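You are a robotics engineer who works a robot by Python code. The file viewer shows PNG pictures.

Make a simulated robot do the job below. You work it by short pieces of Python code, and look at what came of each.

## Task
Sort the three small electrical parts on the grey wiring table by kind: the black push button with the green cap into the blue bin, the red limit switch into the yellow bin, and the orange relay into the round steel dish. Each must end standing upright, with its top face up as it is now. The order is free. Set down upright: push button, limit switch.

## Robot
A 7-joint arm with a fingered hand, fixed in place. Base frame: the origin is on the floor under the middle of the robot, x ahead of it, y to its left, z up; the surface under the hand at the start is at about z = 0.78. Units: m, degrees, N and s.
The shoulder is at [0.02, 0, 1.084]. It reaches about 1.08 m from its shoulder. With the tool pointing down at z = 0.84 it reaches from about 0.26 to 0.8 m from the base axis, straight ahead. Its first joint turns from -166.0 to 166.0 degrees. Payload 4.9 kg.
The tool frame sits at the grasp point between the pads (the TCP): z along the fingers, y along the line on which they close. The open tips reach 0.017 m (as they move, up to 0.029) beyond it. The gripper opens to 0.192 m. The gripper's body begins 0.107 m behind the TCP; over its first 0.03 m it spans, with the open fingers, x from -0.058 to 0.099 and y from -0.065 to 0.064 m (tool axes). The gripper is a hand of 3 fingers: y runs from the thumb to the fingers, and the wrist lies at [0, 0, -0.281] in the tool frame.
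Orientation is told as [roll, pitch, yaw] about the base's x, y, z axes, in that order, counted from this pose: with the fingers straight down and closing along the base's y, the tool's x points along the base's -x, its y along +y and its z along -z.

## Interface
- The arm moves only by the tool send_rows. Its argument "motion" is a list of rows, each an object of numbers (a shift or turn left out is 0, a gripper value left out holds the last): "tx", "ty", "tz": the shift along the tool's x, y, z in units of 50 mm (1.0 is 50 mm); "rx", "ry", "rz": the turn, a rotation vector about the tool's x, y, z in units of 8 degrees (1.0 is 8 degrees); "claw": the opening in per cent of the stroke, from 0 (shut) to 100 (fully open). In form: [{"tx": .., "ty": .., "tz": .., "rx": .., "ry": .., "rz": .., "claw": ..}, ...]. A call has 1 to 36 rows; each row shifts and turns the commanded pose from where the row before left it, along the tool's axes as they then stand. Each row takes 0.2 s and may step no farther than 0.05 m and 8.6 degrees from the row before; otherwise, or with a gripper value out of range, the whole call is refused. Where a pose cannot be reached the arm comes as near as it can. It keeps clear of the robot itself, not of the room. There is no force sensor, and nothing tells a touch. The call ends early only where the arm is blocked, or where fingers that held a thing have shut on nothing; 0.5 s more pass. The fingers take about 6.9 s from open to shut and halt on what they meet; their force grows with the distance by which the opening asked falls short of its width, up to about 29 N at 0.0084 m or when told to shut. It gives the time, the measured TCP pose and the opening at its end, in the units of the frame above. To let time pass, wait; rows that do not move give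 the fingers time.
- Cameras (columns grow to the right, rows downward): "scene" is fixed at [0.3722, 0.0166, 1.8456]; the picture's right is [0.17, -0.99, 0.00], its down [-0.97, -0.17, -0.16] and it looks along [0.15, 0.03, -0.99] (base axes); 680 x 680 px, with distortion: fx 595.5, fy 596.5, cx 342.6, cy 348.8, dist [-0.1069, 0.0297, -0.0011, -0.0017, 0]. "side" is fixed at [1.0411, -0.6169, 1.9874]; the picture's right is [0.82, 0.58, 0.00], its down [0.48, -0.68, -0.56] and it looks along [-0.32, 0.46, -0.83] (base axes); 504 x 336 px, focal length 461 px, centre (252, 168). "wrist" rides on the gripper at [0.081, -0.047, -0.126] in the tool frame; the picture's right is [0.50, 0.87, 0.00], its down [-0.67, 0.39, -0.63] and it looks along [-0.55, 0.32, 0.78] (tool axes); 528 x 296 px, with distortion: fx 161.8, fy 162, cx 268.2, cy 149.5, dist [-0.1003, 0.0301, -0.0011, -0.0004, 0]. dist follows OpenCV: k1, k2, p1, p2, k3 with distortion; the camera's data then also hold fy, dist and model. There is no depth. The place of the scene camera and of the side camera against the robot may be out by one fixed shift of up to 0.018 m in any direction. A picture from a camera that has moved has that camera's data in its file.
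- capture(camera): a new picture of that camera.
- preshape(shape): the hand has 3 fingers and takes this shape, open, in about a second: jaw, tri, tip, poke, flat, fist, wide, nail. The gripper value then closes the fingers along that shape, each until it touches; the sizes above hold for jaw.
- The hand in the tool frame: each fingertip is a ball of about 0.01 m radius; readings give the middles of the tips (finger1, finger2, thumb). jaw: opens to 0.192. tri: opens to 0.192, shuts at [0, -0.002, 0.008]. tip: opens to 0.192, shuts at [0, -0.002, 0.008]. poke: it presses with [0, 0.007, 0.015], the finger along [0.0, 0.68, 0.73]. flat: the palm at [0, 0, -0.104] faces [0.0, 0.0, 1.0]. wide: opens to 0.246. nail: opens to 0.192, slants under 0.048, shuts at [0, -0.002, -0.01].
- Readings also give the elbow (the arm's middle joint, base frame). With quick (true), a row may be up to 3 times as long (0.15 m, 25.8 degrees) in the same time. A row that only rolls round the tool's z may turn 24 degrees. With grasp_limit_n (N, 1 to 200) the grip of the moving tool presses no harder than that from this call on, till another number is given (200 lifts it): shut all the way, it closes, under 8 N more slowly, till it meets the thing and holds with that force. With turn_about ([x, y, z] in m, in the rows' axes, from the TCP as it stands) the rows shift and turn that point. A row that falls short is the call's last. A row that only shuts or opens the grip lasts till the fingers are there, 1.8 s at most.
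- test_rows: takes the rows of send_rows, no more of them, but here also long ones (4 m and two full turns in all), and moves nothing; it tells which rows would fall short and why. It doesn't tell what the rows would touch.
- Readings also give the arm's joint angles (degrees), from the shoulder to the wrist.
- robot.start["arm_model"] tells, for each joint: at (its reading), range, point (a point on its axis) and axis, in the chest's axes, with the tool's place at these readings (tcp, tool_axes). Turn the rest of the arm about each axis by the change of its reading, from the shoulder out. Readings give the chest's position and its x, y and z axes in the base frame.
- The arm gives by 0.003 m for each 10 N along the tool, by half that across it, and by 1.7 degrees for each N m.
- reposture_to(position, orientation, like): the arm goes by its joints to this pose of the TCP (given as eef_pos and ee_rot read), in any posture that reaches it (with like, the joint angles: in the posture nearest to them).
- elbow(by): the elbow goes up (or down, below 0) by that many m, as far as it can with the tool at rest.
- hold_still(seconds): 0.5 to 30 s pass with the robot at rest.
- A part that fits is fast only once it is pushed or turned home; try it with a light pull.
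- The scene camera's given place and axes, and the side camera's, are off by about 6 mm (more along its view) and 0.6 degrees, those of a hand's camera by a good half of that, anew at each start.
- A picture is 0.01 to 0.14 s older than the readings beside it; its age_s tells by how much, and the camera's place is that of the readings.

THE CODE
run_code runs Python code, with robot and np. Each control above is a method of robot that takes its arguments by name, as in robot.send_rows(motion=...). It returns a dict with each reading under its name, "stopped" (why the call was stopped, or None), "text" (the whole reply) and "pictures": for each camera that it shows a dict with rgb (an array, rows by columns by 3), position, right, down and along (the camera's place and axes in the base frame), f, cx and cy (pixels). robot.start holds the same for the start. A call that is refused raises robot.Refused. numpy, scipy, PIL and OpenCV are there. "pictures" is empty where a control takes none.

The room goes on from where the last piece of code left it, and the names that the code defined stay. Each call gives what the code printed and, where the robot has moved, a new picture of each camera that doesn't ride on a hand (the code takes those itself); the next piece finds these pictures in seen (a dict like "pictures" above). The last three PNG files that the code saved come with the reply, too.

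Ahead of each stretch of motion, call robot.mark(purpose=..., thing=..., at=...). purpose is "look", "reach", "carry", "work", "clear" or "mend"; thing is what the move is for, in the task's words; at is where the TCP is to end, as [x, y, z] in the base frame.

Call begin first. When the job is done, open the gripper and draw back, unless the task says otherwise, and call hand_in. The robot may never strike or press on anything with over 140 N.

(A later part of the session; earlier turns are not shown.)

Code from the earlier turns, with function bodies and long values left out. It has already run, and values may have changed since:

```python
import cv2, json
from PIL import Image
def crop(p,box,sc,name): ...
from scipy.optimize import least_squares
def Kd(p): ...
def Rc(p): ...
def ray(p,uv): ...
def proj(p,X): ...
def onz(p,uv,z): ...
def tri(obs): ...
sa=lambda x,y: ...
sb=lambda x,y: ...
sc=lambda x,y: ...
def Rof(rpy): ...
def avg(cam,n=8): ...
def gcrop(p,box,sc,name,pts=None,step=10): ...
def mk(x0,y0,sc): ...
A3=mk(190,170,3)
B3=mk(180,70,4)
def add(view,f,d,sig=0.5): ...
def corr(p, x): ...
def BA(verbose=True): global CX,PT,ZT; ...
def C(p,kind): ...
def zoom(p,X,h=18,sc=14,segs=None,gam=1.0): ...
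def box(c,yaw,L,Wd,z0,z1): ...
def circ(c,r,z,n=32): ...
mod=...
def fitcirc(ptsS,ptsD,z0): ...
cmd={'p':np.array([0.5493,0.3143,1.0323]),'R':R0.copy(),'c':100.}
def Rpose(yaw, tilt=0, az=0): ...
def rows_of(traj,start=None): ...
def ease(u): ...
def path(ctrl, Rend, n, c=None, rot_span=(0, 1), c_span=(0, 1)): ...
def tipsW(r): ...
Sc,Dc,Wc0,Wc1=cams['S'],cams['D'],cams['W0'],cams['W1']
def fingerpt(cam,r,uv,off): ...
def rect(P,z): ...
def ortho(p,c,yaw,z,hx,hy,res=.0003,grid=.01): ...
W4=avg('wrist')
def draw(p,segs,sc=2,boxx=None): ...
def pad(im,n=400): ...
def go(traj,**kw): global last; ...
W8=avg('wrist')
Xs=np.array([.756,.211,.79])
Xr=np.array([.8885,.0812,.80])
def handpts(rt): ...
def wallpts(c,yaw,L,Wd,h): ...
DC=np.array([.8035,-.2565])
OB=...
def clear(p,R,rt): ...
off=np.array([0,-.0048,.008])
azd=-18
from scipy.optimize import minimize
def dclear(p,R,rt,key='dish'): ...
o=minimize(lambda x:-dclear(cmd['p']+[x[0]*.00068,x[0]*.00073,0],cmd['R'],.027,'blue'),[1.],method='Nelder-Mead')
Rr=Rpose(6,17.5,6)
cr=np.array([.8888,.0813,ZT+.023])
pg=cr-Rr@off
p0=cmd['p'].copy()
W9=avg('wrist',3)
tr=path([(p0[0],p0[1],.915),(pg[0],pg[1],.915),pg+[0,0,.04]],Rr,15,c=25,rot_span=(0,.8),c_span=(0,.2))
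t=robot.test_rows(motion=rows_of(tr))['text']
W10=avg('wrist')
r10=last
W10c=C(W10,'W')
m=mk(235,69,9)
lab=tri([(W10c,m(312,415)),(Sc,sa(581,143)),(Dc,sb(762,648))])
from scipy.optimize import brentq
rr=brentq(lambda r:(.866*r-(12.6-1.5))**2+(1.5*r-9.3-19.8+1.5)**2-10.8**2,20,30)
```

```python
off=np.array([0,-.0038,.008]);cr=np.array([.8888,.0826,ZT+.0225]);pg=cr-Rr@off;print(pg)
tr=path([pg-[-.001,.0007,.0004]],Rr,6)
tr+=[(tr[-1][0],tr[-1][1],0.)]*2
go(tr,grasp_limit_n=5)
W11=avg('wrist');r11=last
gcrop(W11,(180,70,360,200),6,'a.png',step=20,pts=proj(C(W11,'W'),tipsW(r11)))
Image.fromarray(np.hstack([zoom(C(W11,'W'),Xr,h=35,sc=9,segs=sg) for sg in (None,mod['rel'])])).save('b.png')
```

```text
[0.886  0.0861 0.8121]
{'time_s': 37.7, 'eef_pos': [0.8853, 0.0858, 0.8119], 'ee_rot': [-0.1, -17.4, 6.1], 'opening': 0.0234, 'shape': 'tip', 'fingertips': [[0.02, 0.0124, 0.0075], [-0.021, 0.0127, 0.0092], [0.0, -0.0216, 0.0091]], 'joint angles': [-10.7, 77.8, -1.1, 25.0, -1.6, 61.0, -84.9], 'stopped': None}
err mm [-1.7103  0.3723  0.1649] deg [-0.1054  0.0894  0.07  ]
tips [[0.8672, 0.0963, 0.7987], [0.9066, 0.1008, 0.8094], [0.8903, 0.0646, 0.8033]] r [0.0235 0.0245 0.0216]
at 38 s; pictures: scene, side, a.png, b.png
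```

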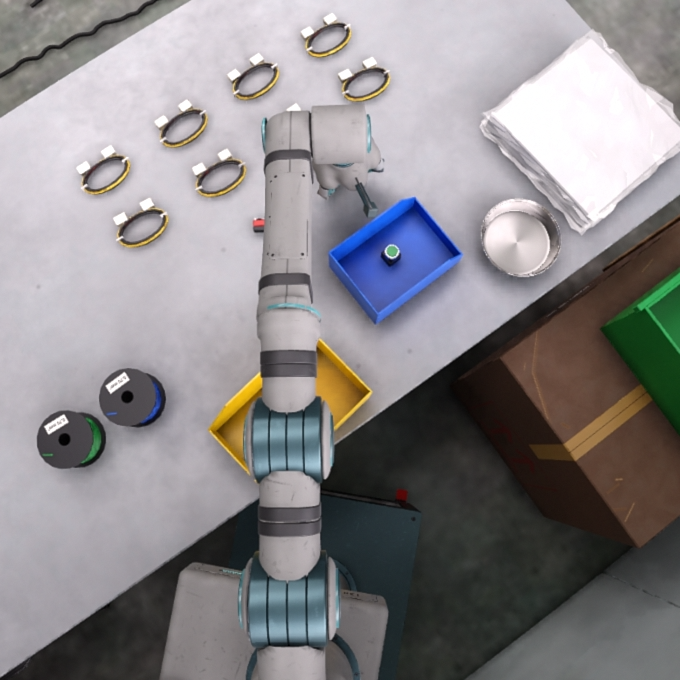

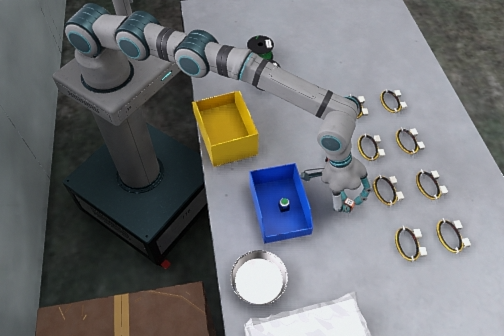

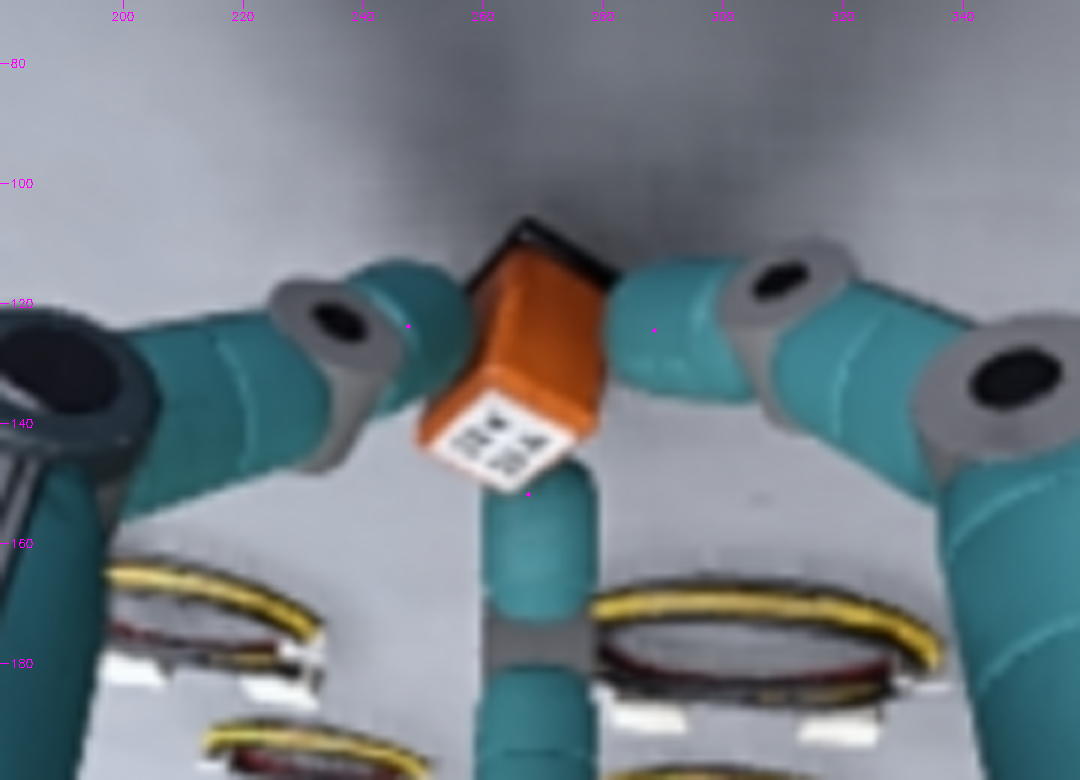

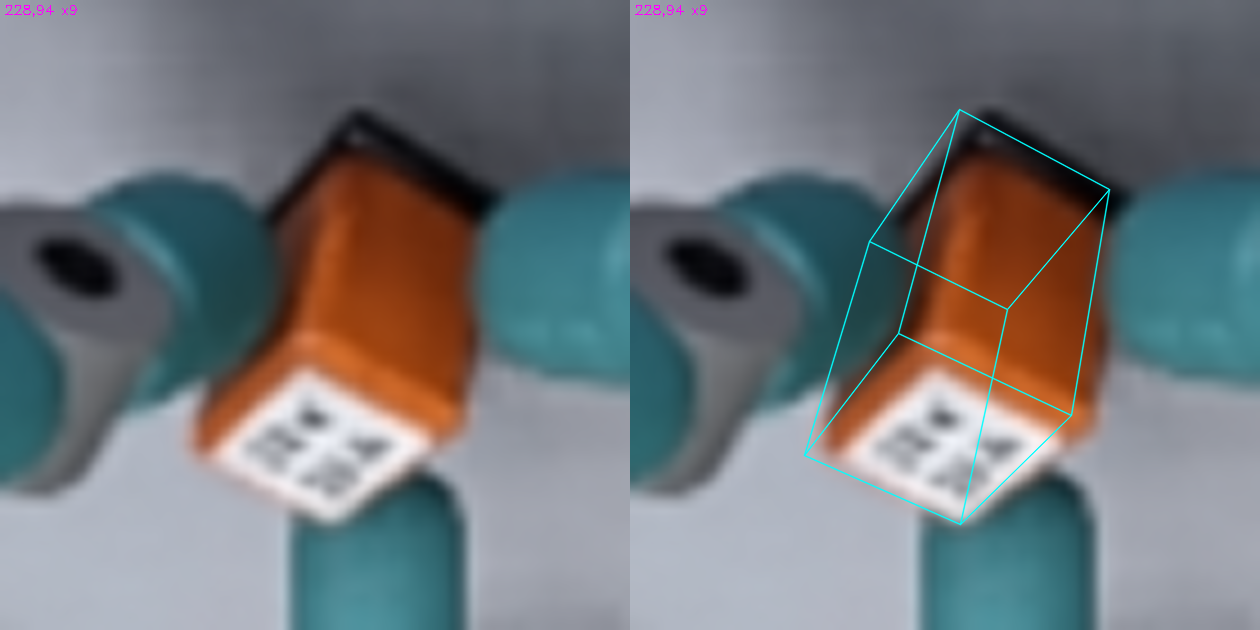

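```python
zg_r=cmd['p'][2]
robot.mark(purpose='carry',thing='orange relay',at=[.819,-.263,.814])
go(path([cmd['p']+[0,0,.005]],Rr,3))
W12=avg('wrist');r12=last
Image.fromarray(np.hstack([gcrop(Wx,(230,95,310,175),8,None) for Wx in (W11,W12)])).save('b.png')
```

```text
{'time_s': 38.6, 'eef_pos': [0.8868, 0.0877, 0.8153], 'ee_rot': [-0.1, -17.4, 6.1], 'opening': 0.0234, 'shape': 'tip', 'fingertips': [[0.02, 0.0124, 0.0075], [-0.021, 0.0127, 0.0092], [0.0, -0.0216, 0.0091]], 'joint angles': [-10.7, 78.5, -1.8, 24.2, -1.6, 61.9, -84.9], 'stopped': None}
err mm [-0.2103  2.2723 -1.4351] deg [-0.1054  0.0894  0.07  ]
tips [[0.8687, 0.0982, 0.8021], [0.9081, 0.1027, 0.8128], [0.8918, 0.0665, 0.8067]] r [0.0235 0.0245 0.0216]
at 39 s; pictures: scene, side, b.png
```

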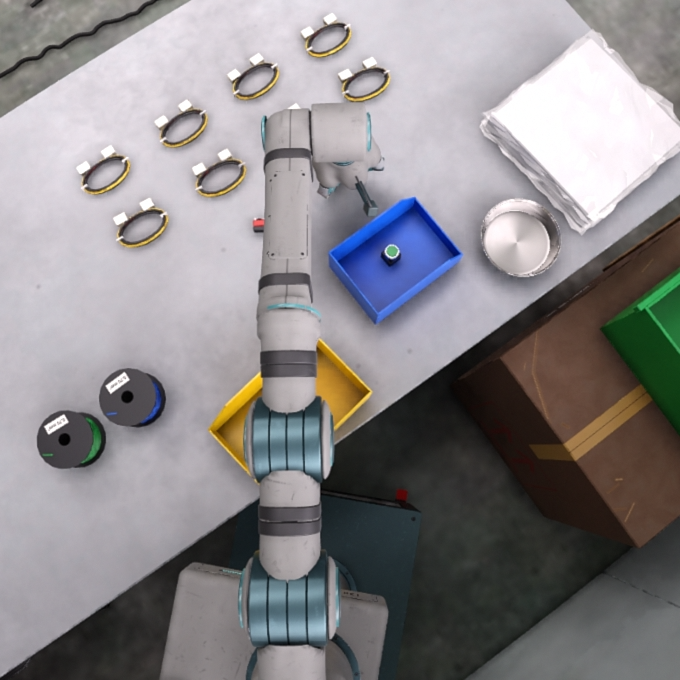

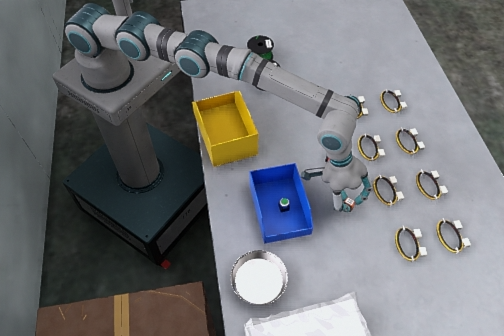

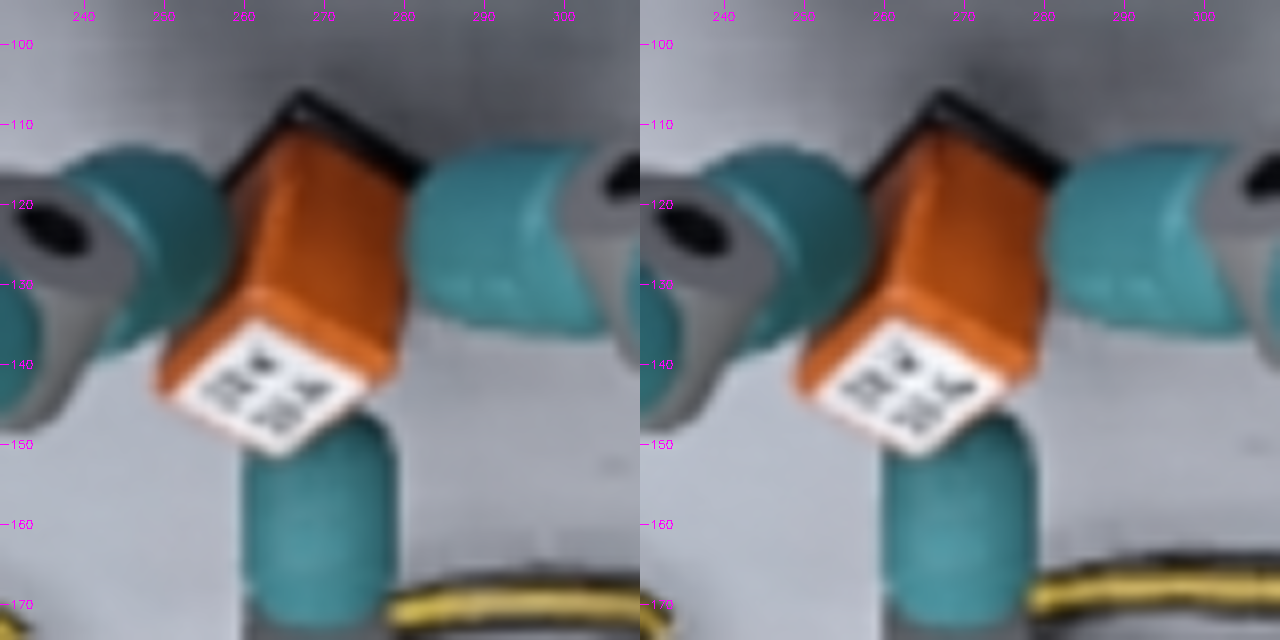

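```python
Rd=Rpose(azd,17.5,azd);pdish=np.r_[DC+[.0167,-.0113],cr[2]]-Rd@off;pdish[2]=zg_r+.0015
p0=cmd['p'].copy()
tr=path([(p0[0],p0[1],.86),(p0[0],p0[1],.915),(*pdish[:2],.915),(*pdish[:2],.88),pdish+[0,0,.025]],Rd,24,rot_span=(.2,.8))
t=robot.test_rows(motion=rows_of(tr+[(pdish,Rd,None)]))['text'];print(t);assert t.startswith('every')
print([min(clear(q,Q,.024).values()) for q,Q,_ in tr],pdish)
go(tr)
W13=avg('wrist');r13=last
Image.fromarray(np.hstack([gcrop(Wx,(230,95,310,175),8,None) for Wx in (W12,W13)])).save('b.png')
Image.fromarray(draw(C(W13,'W'),circ(DC,.074,.825)+circ(DC,.062,.784),4,(130,0,430,220))).save('a.png')
```

```text
every row is in reach
fingertips at the last pose, as now bent (base frame): [[0.807, -0.246, 0.799], [0.845, -0.258, 0.811], [0.815, -0.285, 0.805]]
[14.1, 21.3, 32.9, 48.4, 67.3, 88.5, 81.6, 68.0, 55.6, 43.0, 32.5, 31.8, 37.0, 43.1, 47.8, 54.9, 62.8, 69.8, 60.9, 45.8, 33.6, 26.0, 20.6, 18.6] [ 0.8191 -0.2634  0.8132]
{'time_s': 43.9, 'eef_pos': [0.8193, -0.2636, 0.8398], 'ee_rot': [-0.1, -17.4, -17.9], 'opening': 0.0258, 'shape': 'tip', 'fingertips': [[0.0189, 0.0109, 0.007], [-0.0208, 0.012, 0.0085], [0.0, -0.0216, 0.0091]], 'joint angles': [13.1, 61.0, 6.9, 40.8, -1.8, 53.9, -84.2], 'stopped': None}
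err mm [ 0.2136 -0.1574  1.5649] deg [-0.0599  0.1245  0.07  ]
tips [[0.8075, -0.2483, 0.8275], [0.8443, -0.2591, 0.8379], [0.8152, -0.285, 0.8312]] r [0.0218 0.024  0.0216]
at 44 s; pictures: scene, side, b.png, a.png
```

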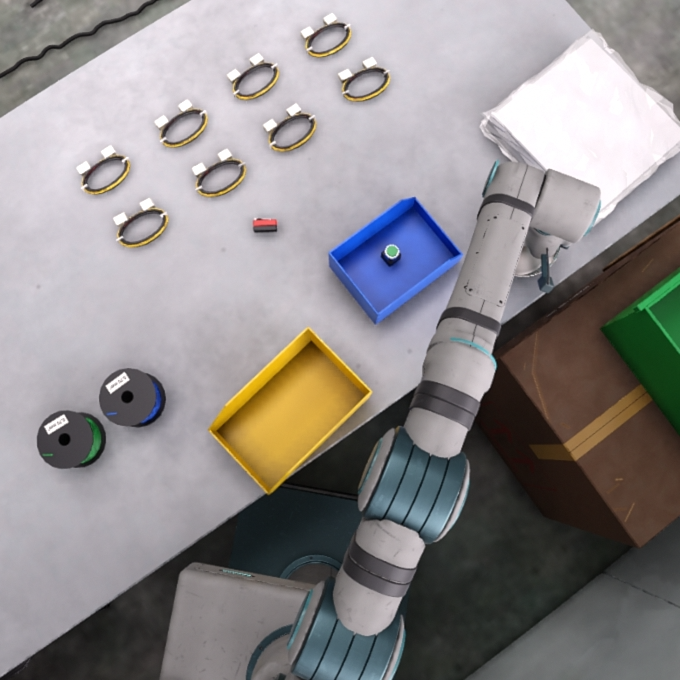

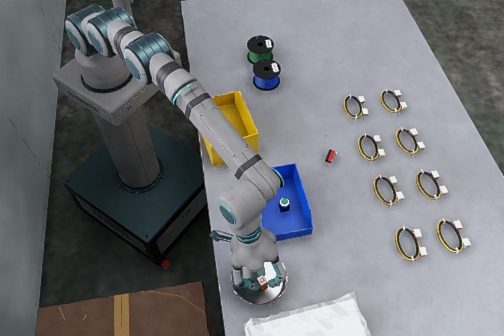

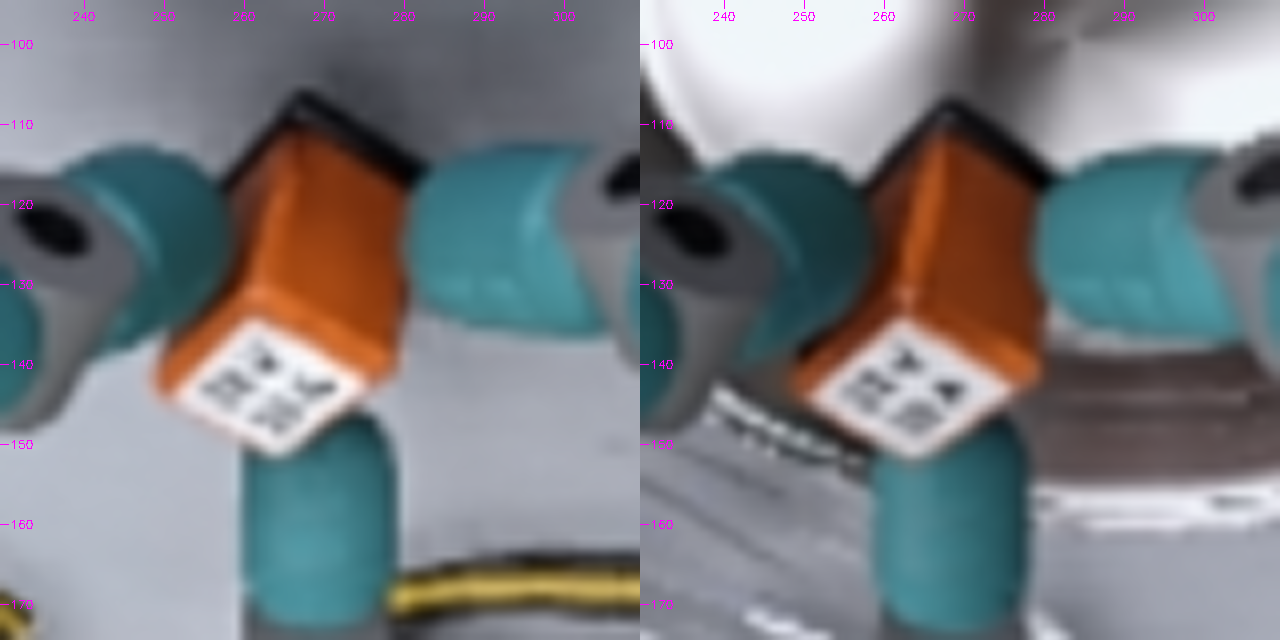

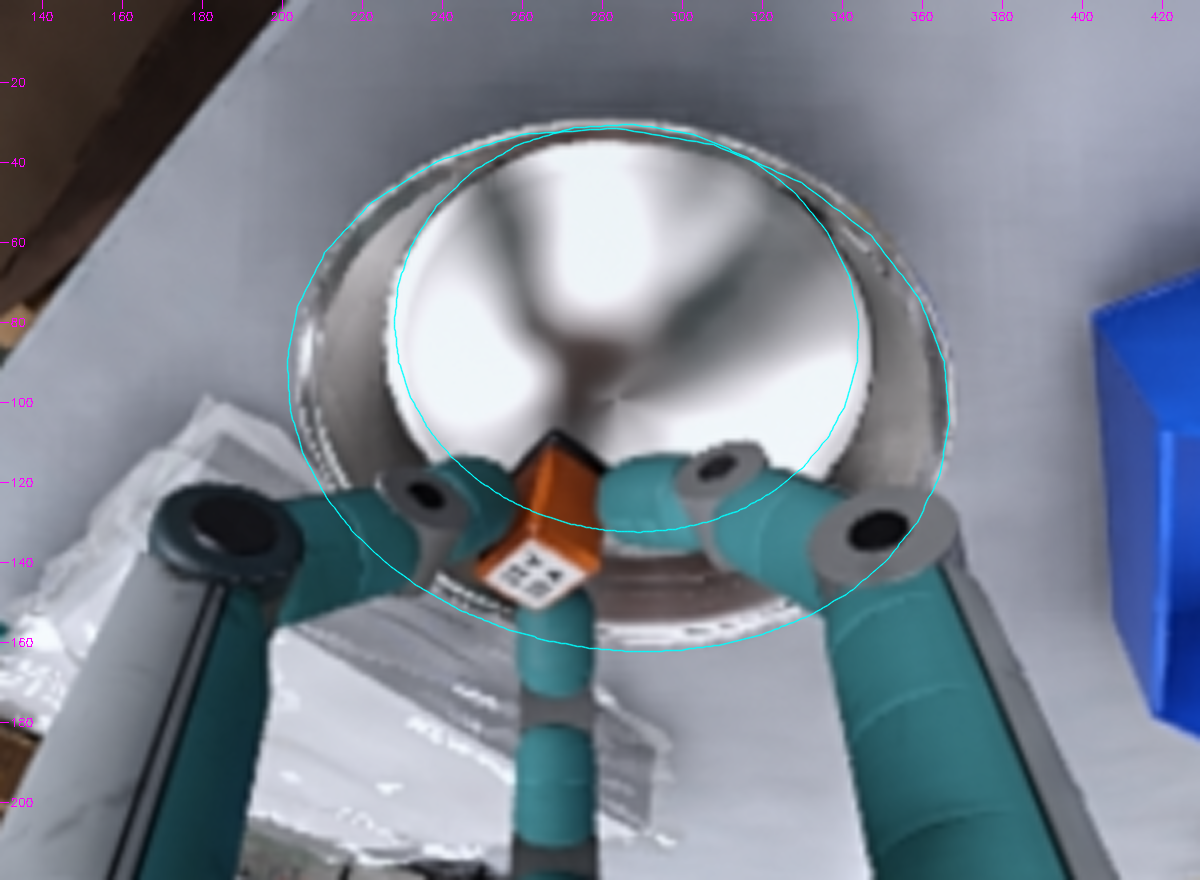

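```python
W13c=C(W13,'W');m=mk(130,0,4)
print(tri([(W13c,m(618,398)),(Sc,A3(980,219))]))
def fitc(sets,z0):
    def r(x): return [(np.linalg.norm(onz(c,q,x[3])[:2]-x[:2])-x[2])*w for c,P,w in sets for q in P]
    o=least_squares(r,[.8,-.25,.07,z0]);return o.x,np.abs(o.fun).max()
print('rim',fitc([(Sc,[A3(*q) for q in((985,85),(872,198),(1113,208),(1000,322),(905,118),(1078,120),(1080,288),(908,284))],1),(Dc,[B3(*q) for q in((317,719),(203,828),(432,828),(318,938))],.5),(W13c,[m(*q) for q in((600,119),(294,360),(955,400),(640,648),(400,178),(850,200))],1)],.82))
print('floor',fitc([(Sc,[A3(*q) for q in((975,124),(884,215),(1079,222),(985,313))],1),(Dc,[B3(*q) for q in((316,755),(221,845),(412,845))],.5),(W13c,[m(*q) for q in((600,139),(386,330),(873,350),(640,557))],1)],.79))
for z in(.783,.785,.787,.789): print(z,onz(W13c,m(618,398),z),onz(Sc,A3(980,219),z))
print('blue corner foot',onz(W13c,m(1092,317),ZT),'top',tri([(W13c,m(1166,432)),(Sc,A3(816,255))]))
Image.fromarray(np.hstack([ortho(c,DC,0,.786,.08,.08,res=.00025) for c in (Sc,W13c)])).save('a.png')
```

```text
(array([ 0.8002, -0.2559,  0.7961]), [array([-0.3,  0.2]), array([-0.2,  0.1])])
rim (array([ 0.803 , -0.2559,  0.075 ,  0.8231]), np.float64(0.0028294193753025665))
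floor (array([ 0.8018, -0.2562,  0.0618,  0.7965]), np.float64(0.0014949942746328888))
0.783 [ 0.8098 -0.2544  0.783 ] [ 0.8058 -0.2596  0.783 ]
0.785 [ 0.8083 -0.2546  0.785 ] [ 0.805 -0.259  0.785]
0.787 [ 0.8068 -0.2548  0.787 ] [ 0.8042 -0.2585  0.787 ]
0.789 [ 0.8053 -0.255   0.789 ] [ 0.8034 -0.258   0.789 ]
blue corner foot [ 0.7524 -0.1547  0.782 ] top (array([ 0.7512, -0.1533,  0.8217]), [array([ 1.6, -1.7]), array([ 0.3, -0.8])])
at 44 s; pictures: a.png
```

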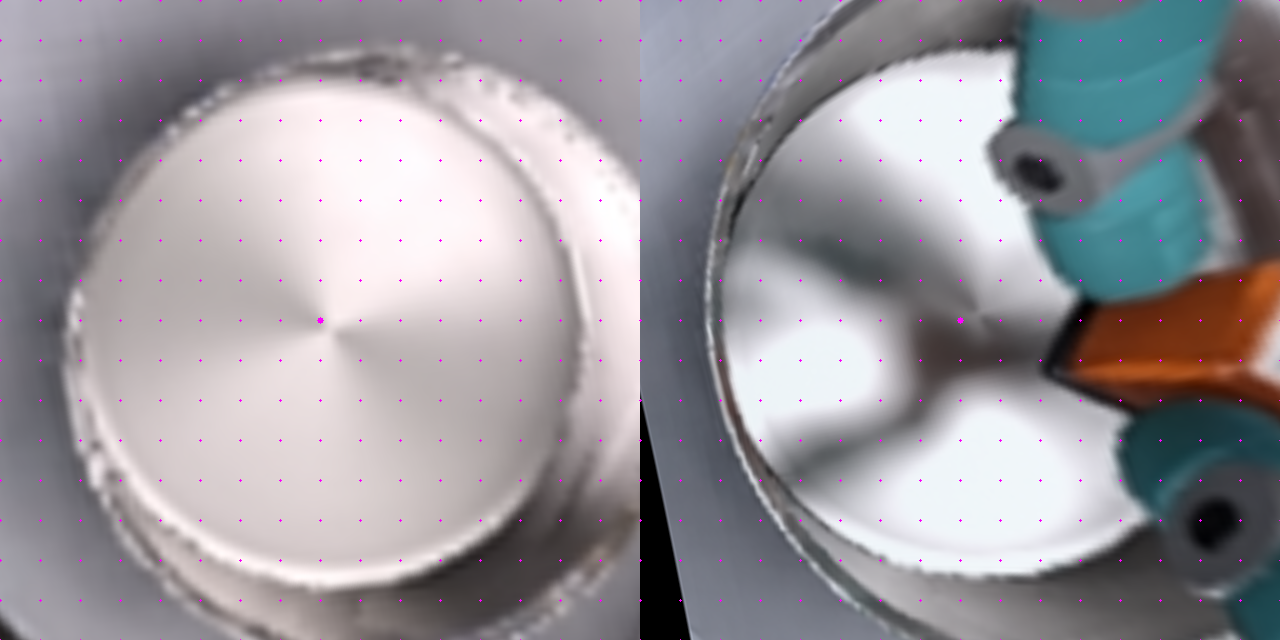

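```python
go(path([(.8165,-.2618,.8232)],Rd,5))
W14=avg('wrist');r14=last
Image.fromarray(np.hstack([gcrop(Wx,(230,85,310,165),8,None) for Wx in (W13,W14)])).save('b.png')
Image.fromarray(draw(C(W14,'W'),circ((.8025,-.256),.075,.823)+circ((.802,-.256),.0618,.7955),4,(130,0,430,220))).save('a.png')
```

```text
{'time_s': 45.0, 'eef_pos': [0.8169, -0.2608, 0.8242], 'ee_rot': [0.0, -17.6, -18.0], 'opening': 0.0258, 'shape': 'tip', 'fingertips': [[0.0189, 0.0109, 0.007], [-0.0208, 0.012, 0.0085], [0.0, -0.0216, 0.0091]], 'joint angles': [12.9, 61.0, 7.7, 41.6, -1.9, 52.1, -84.0], 'stopped': None}
err mm [0.4 1.  1. ] deg [-0.0309 -0.0951 -0.    ]
tips [[0.8051, -0.2455, 0.8118], [0.8419, -0.2563, 0.8224], [0.8128, -0.2822, 0.8155]] r [0.0218 0.024  0.0216]
at 45 s; pictures: scene, side, b.png, a.png
```

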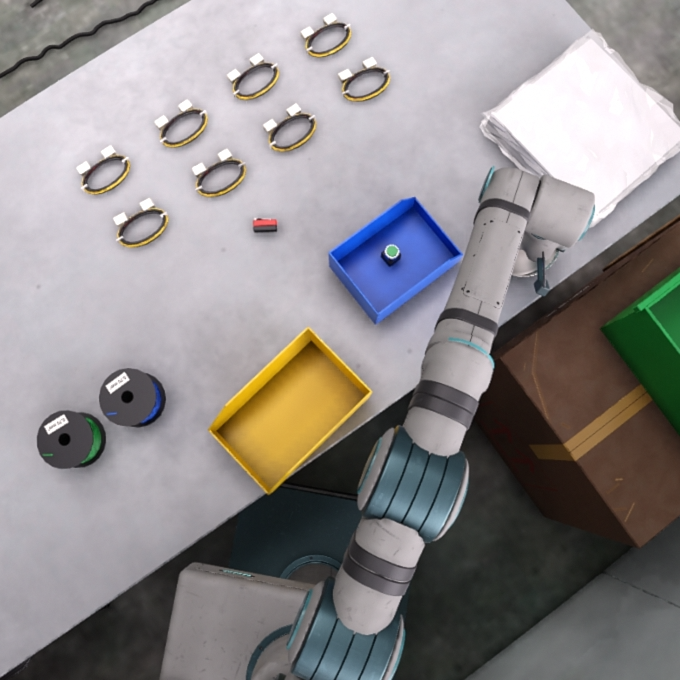

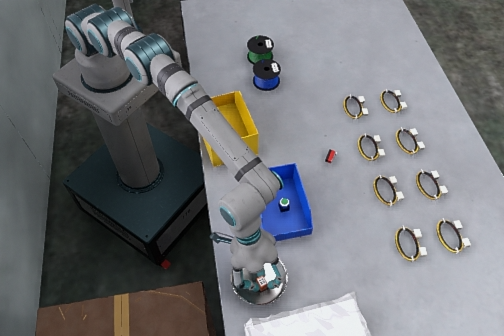

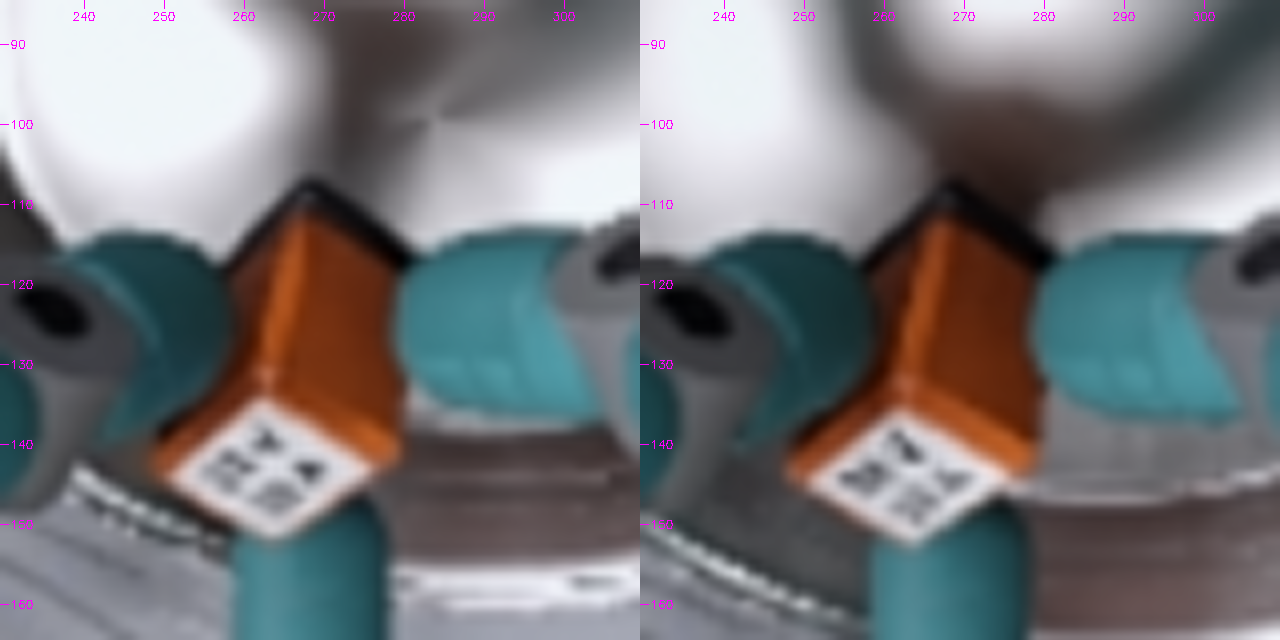

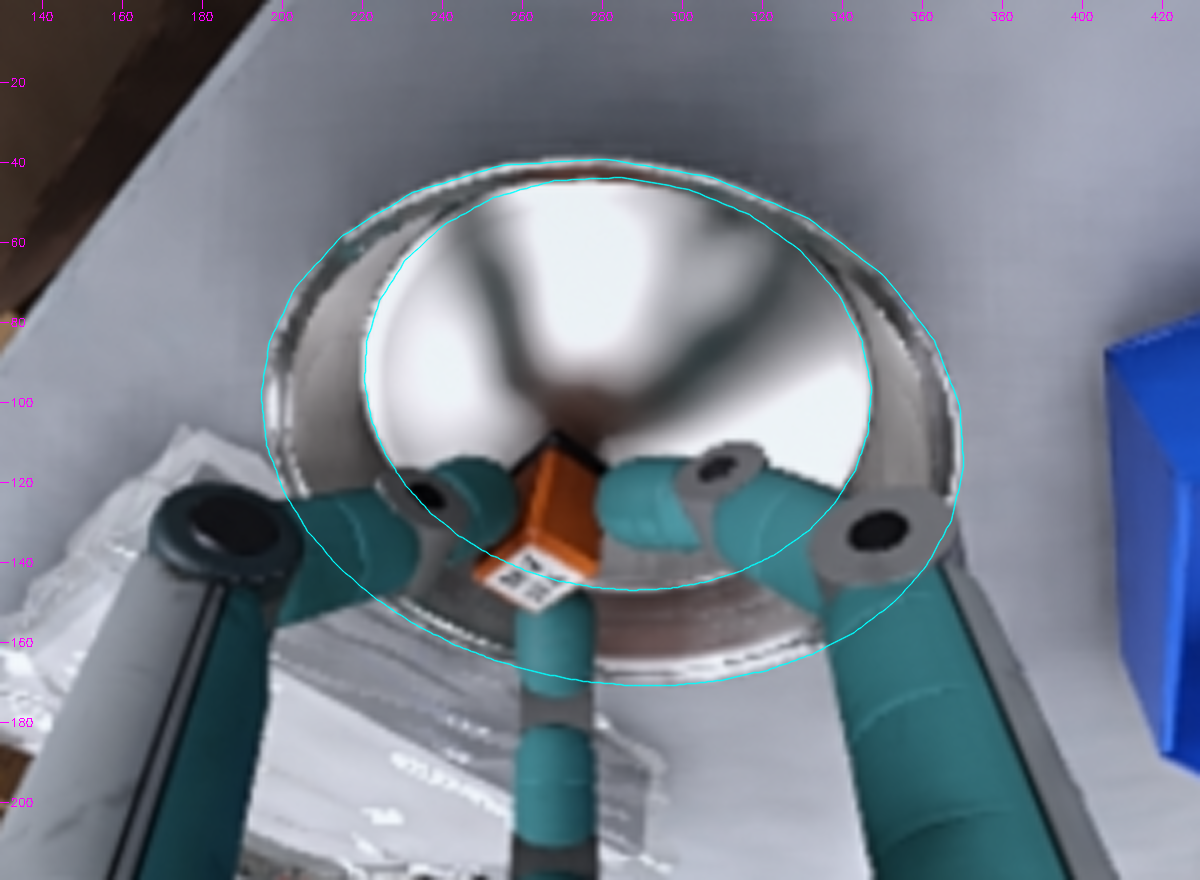

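```python
p0=cmd['p']-[0,0,.0008]
print(clear(p0,Rd,.0333))
sw_az=11.5;ea=np.array([np.cos(np.radians(sw_az)),np.sin(np.radians(sw_az)),0]);el=np.array([-ea[1],ea[0],0])
piv=np.array([.7553,.2115,ZT])-.010*ea
Rs=Rpose(sw_az-90,6,sw_az);th=np.array([0,-.0335,.008])
def tcp_for(a,z): return piv+a*ea+[0,0,z]-Rs@th
hov=tcp_for(.003,.0233+.014);print(hov,clear(tcp_for(-.028,.019),Rs,.0335))
sv=dict(cmd)
tr1=[(p0,Rd,None),(p0,Rd,25.)];cmd['p']=p0;cmd['c']=25.
tr1+=path([p0+[0,0,.05]],Rd,5);cmd['p']=tr1[-1][0]
tr2=path([(p0[0],p0[1],.915),(hov[0],hov[1],.915),(hov[0],hov[1],.87),hov],Rs,21,rot_span=(.05,.8))
cmd.update(sv)
t=robot.test_rows(motion=rows_of(tr1+tr2+[(tcp_for(.003,.02),Rs,None)]))['text'];print(t);assert t.startswith('every')
print([min(clear(q,Q,.0335).values()) for q,Q,_ in tr1+tr2],max(np.linalg.norm([d['tx'],d['ty'],d['tz']]) for d in rows_of(tr1+tr2)),max(np.linalg.norm([d['rx'],d['ry'],d['rz']]) for d in rows_of(tr1+tr2)))
assert min(min(clear(q,Q,.0335).values()) for q,Q,_ in tr1+tr2)>3
robot.mark(purpose='clear',thing='orange relay',at=tr1[-1][0].tolist())
go(tr1)
W15=avg('wrist',3);gcrop(W15,(150,0,390,200),4,'c.png',step=20);
```

```text
{'blue': 36.5, 'yellow': 300.9, 'dish': 3.5, 'table': 14.8}
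[0.7803 0.2166 0.8308] {'blue': 90.8, 'yellow': 140.4, 'dish': 323.4, 'table': 9.7}
every row is in reach
fingertips at the last pose, as now bent (base frame): [[0.788, 0.238, 0.808], [0.797, 0.199, 0.807], [0.76, 0.213, 0.803]]
[3.4, 3.4, 6.8, 15.7, 24.7, 34.5, 38.9, 41.9, 48.0, 49.3, 41.8, 37.9, 31.5, 29.5, 33.5, 35.1, 39.0, 34.1, 37.0, 52.1, 66.1, 87.1, 99.4, 81.1, 59.0, 42.2, 31.7, 28.0] 0.7978945847040196 0.7363861586830648
{'time_s': 47.4, 'eef_pos': [0.8144, -0.2607, 0.8722], 'ee_rot': [-0.1, -17.5, -18.0], 'opening': 0.0487, 'shape': 'tip', 'fingertips': [[0.0289, 0.0168, 0.007], [-0.0284, 0.0171, 0.0075], [0.0006, -0.0338, 0.0078]], 'joint angles': [12.9, 57.8, 6.7, 42.4, -1.8, 55.7, -84.1], 'stopped': None}
err mm [-2.1  1.1 -0.2] deg [-0.0907  0.0295 -0.0301]
tips [[0.7954, -0.2369, 0.8568], [0.8476, -0.2535, 0.8736], [0.8056, -0.2934, 0.8646]] r [0.0334 0.0332 0.0338]
at 47 s; pictures: scene, side, c.png
```

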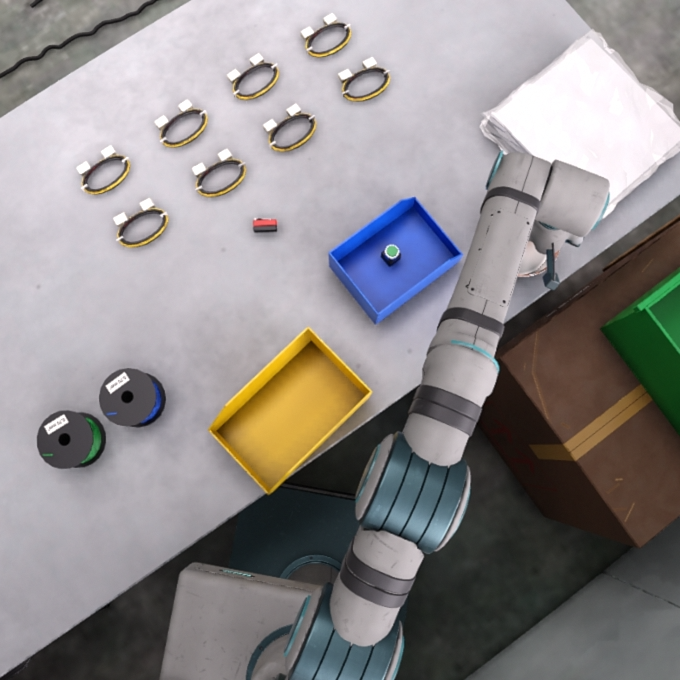

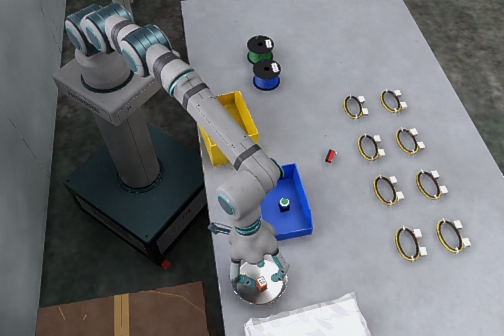

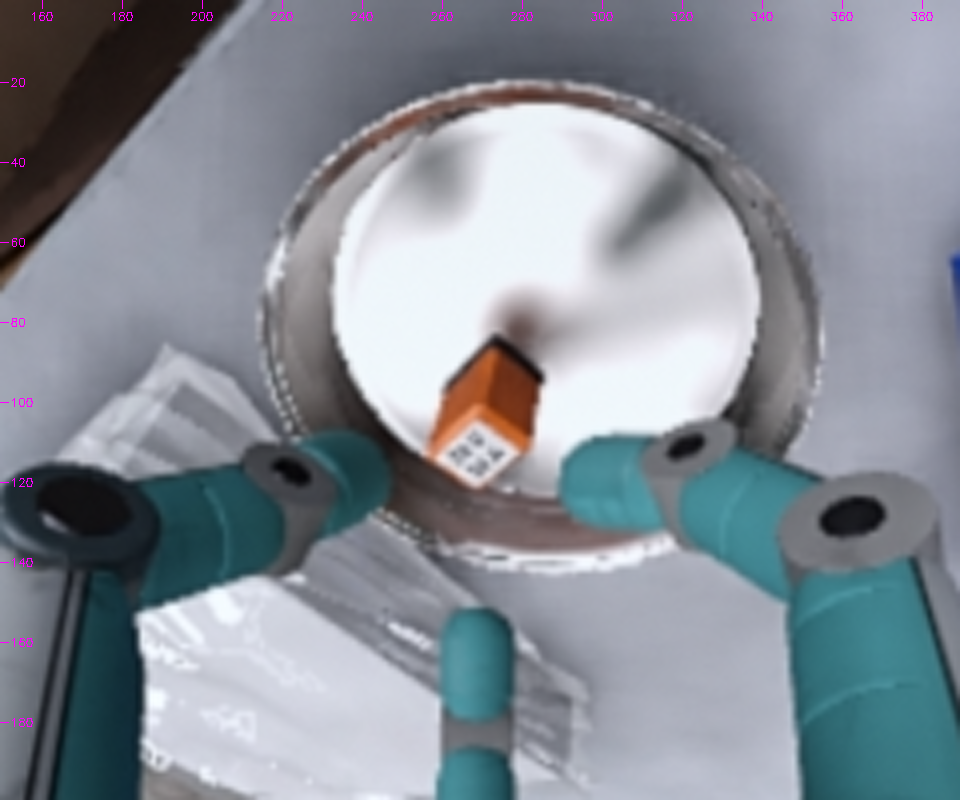

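```python
robot.mark(purpose='mend',thing='red limit switch',at=hov.tolist())
go(tr2)
W16=avg('wrist');D16=avg('side');r16=last;W16c=C(W16,'W')
mod['swl']=box((.7553,.2115),101.5,.042,.020,ZT,ZT+.014)
gcrop(W16,(150,20,390,200),5,'a.png',step=20,pts=proj(W16c,tipsW(r16)))
Image.fromarray(np.hstack([zoom(W16c,Xs,h=35,sc=9,segs=sg) for sg in (None,mod['swl'])])).save('b.png')
gcrop(D16,(295,110,375,185),10,'c.png',pts=proj(C(D16,'D'),tipsW(r16)));
```

```text
{'time_s': 51.9, 'eef_pos': [0.7815, 0.2173, 0.8317], 'ee_rot': [5.8, 0.1, -78.5], 'opening': 0.0485, 'shape': 'tip', 'fingertips': [[0.0289, 0.0168, 0.007], [-0.0284, 0.0171, 0.0075], [0.0006, -0.0338, 0.0078]], 'joint angles': [-21.1, 63.2, 5.7, 37.6, -0.9, 67.7, 9.9], 'stopped': None}
err mm [1.2313 0.7201 0.9367] deg [0.0581 0.2159 0.0002]
tips [[0.7928, 0.2491, 0.8265], [0.8046, 0.193, 0.8259], [0.7492, 0.2114, 0.8205]] r [0.0334 0.0332 0.0338]
at 52 s; pictures: scene, side, a.png, b.png, c.png
```

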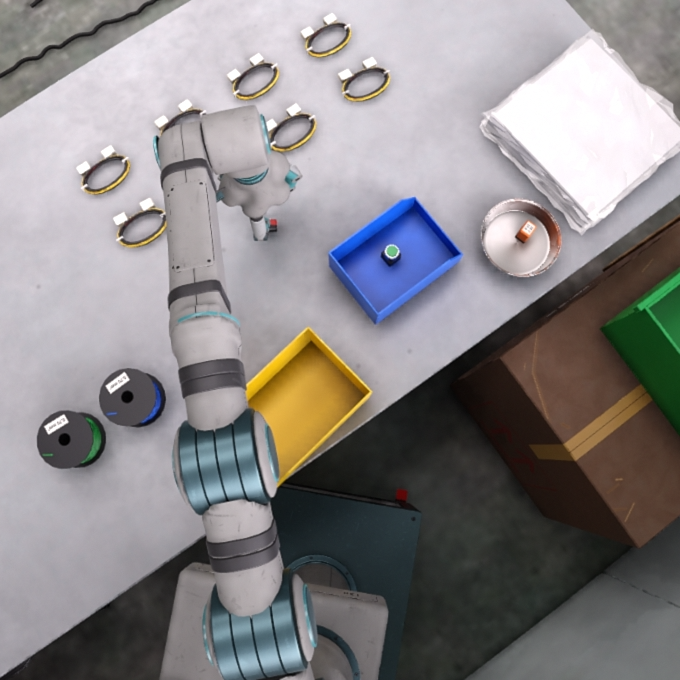

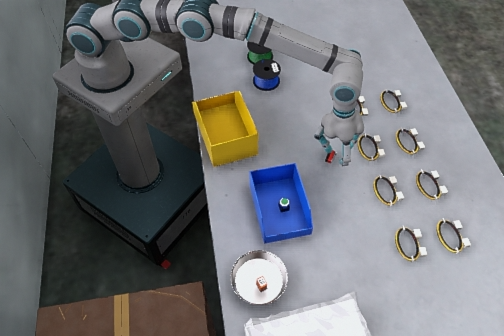

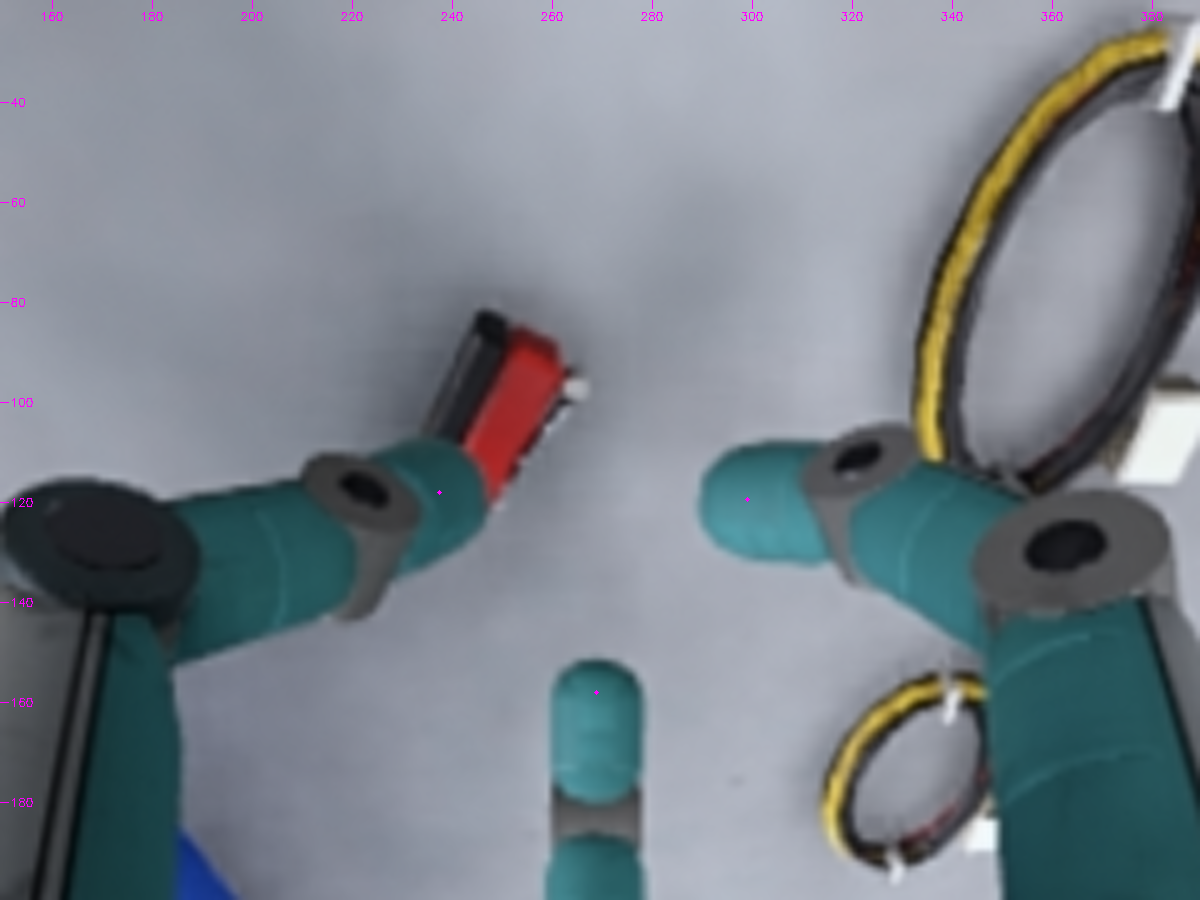

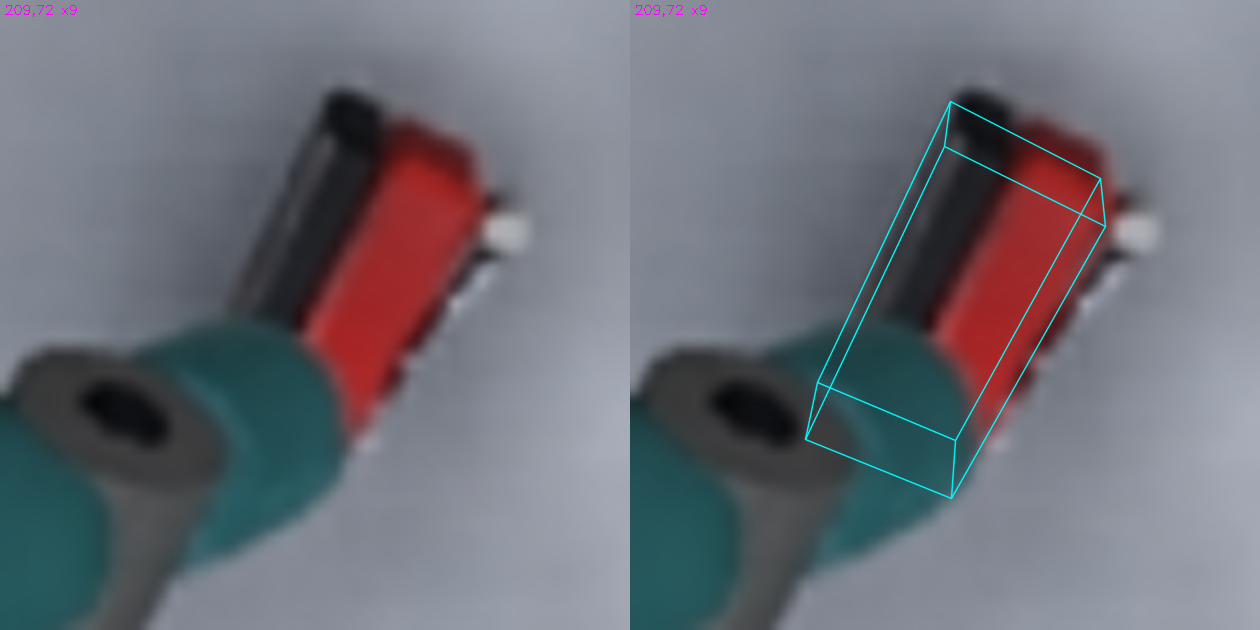

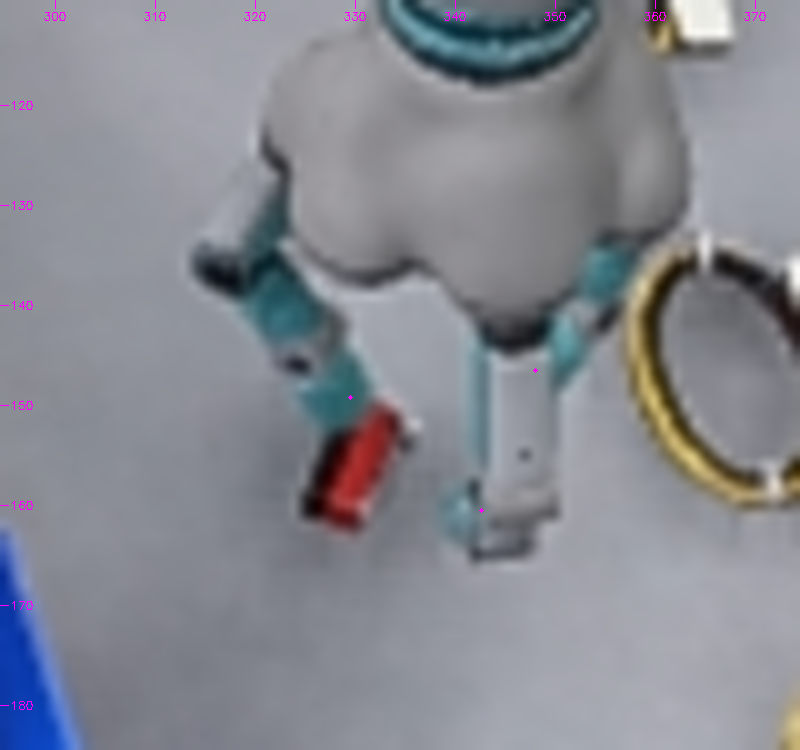

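```python
Image.fromarray(np.hstack([ortho(W16c,piv,sw_az,z,.035,.035,res=.0001,grid=.005) for z in (ZT,ZT+.014)])).save('a.png')
def rel(X): X=np.array(X)-piv; return np.round([X@ea*1000,X@el*1000,X[2]*1000],1)
print('thumb',rel(tipsW(r16)[2]))
m=mk(150,20,5);print('spot1',onz(W16c,m(737,780),ZT),PT['spot1'])
gcrop(W16,(0,0,528,296),2,'b.png',step=50,pts=proj(W16c,np.array([PT[k] for k in PT if k[0] in 'NBY' or k.startswith('spot')])));
```

```text
thumb [ 4.   1.1 38.5]
spot1 [0.9047 0.1592 0.782 ] [0.905  0.1555 0.782 ]
at 52 s; pictures: a.png, b.png
```

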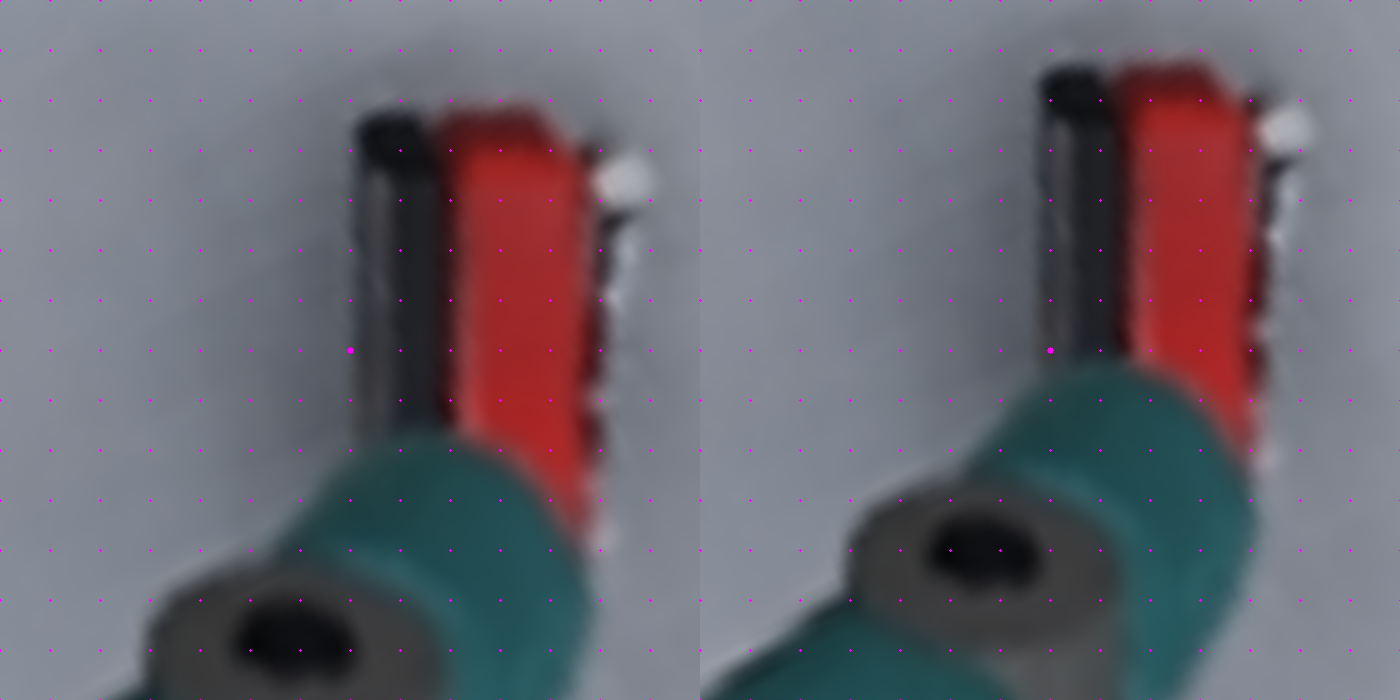

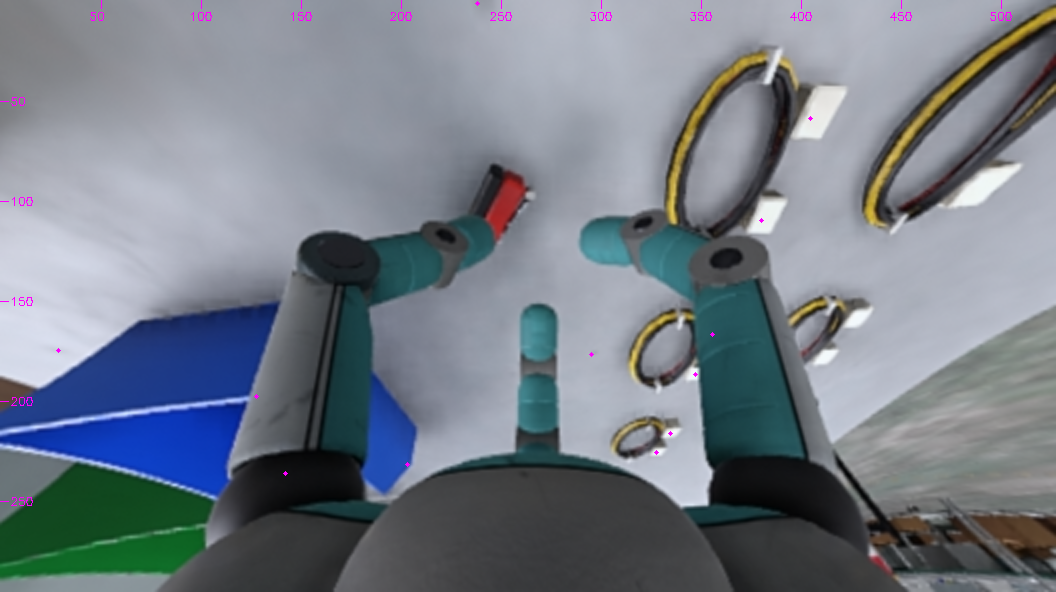

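```python
piv=piv+.0015*el
go(path([tcp_for(.0046,.0208)],Rs,4))
W17=avg('wrist');r17=last;W17c=C(W17,'W');print('thumb',rel(tipsW(r17)[2]))
Image.fromarray(np.hstack([gcrop(Wx,(200,70,290,160),8,None) for Wx in (W16,W17)])).save('b.png')
Image.fromarray(np.hstack([ortho(W17c,piv,sw_az,z,.035,.035,res=.0001,grid=.005) for z in (ZT,ZT+.014)])).save('a.png')
def shift(Wa,Wb,boxx):
    x0,y0,x1,y1=boxx;a=Wa['rgb'].mean(2).astype(np.float32);b=Wb['rgb'].mean(2).astype(np.float32)
    M=np.array([[1,0,x0],[0,1,y0]],np.float32)
    _,M=cv2.findTransformECC(a[y0:y1,x0:x1],b,M,cv2.MOTION_TRANSLATION,(3,100,1e-6),None,1);return (M[:,2]-[x0,y0]).round(2)
print('thumb hub shift',shift(W16,W17,(214,111,231,124)),'knuckle',shift(W16,W17,(156,117,186,137)),'f1',shift(W16,W17,(313,105,329,117)))
```

```text
{'time_s': 52.9, 'eef_pos': [0.7815, 0.2203, 0.8185], 'ee_rot': [5.8, 0.1, -78.5], 'opening': 0.0488, 'shape': 'tip', 'fingertips': [[0.0289, 0.0168, 0.007], [-0.0284, 0.0171, 0.0075], [-0.0002, -0.0334, 0.0075]], 'joint angles': [-21.3, 64.5, 5.9, 37.1, -1.0, 66.8, 10.1], 'stopped': None}
err mm [-0.0376  1.9312  4.2367] deg [0.0581 0.2159 0.0002]
tips [[0.7928, 0.2521, 0.8133], [0.8046, 0.196, 0.8127], [0.7497, 0.2136, 0.8077]] r [0.0334 0.0332 0.0334]
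thumb [ 5.   1.7 25.7]
thumb hub shift [0.49 0.37] knuckle [0.1  0.06] f1 [-0.01 -0.06]
at 53 s; pictures: scene, side, b.png, a.png
```

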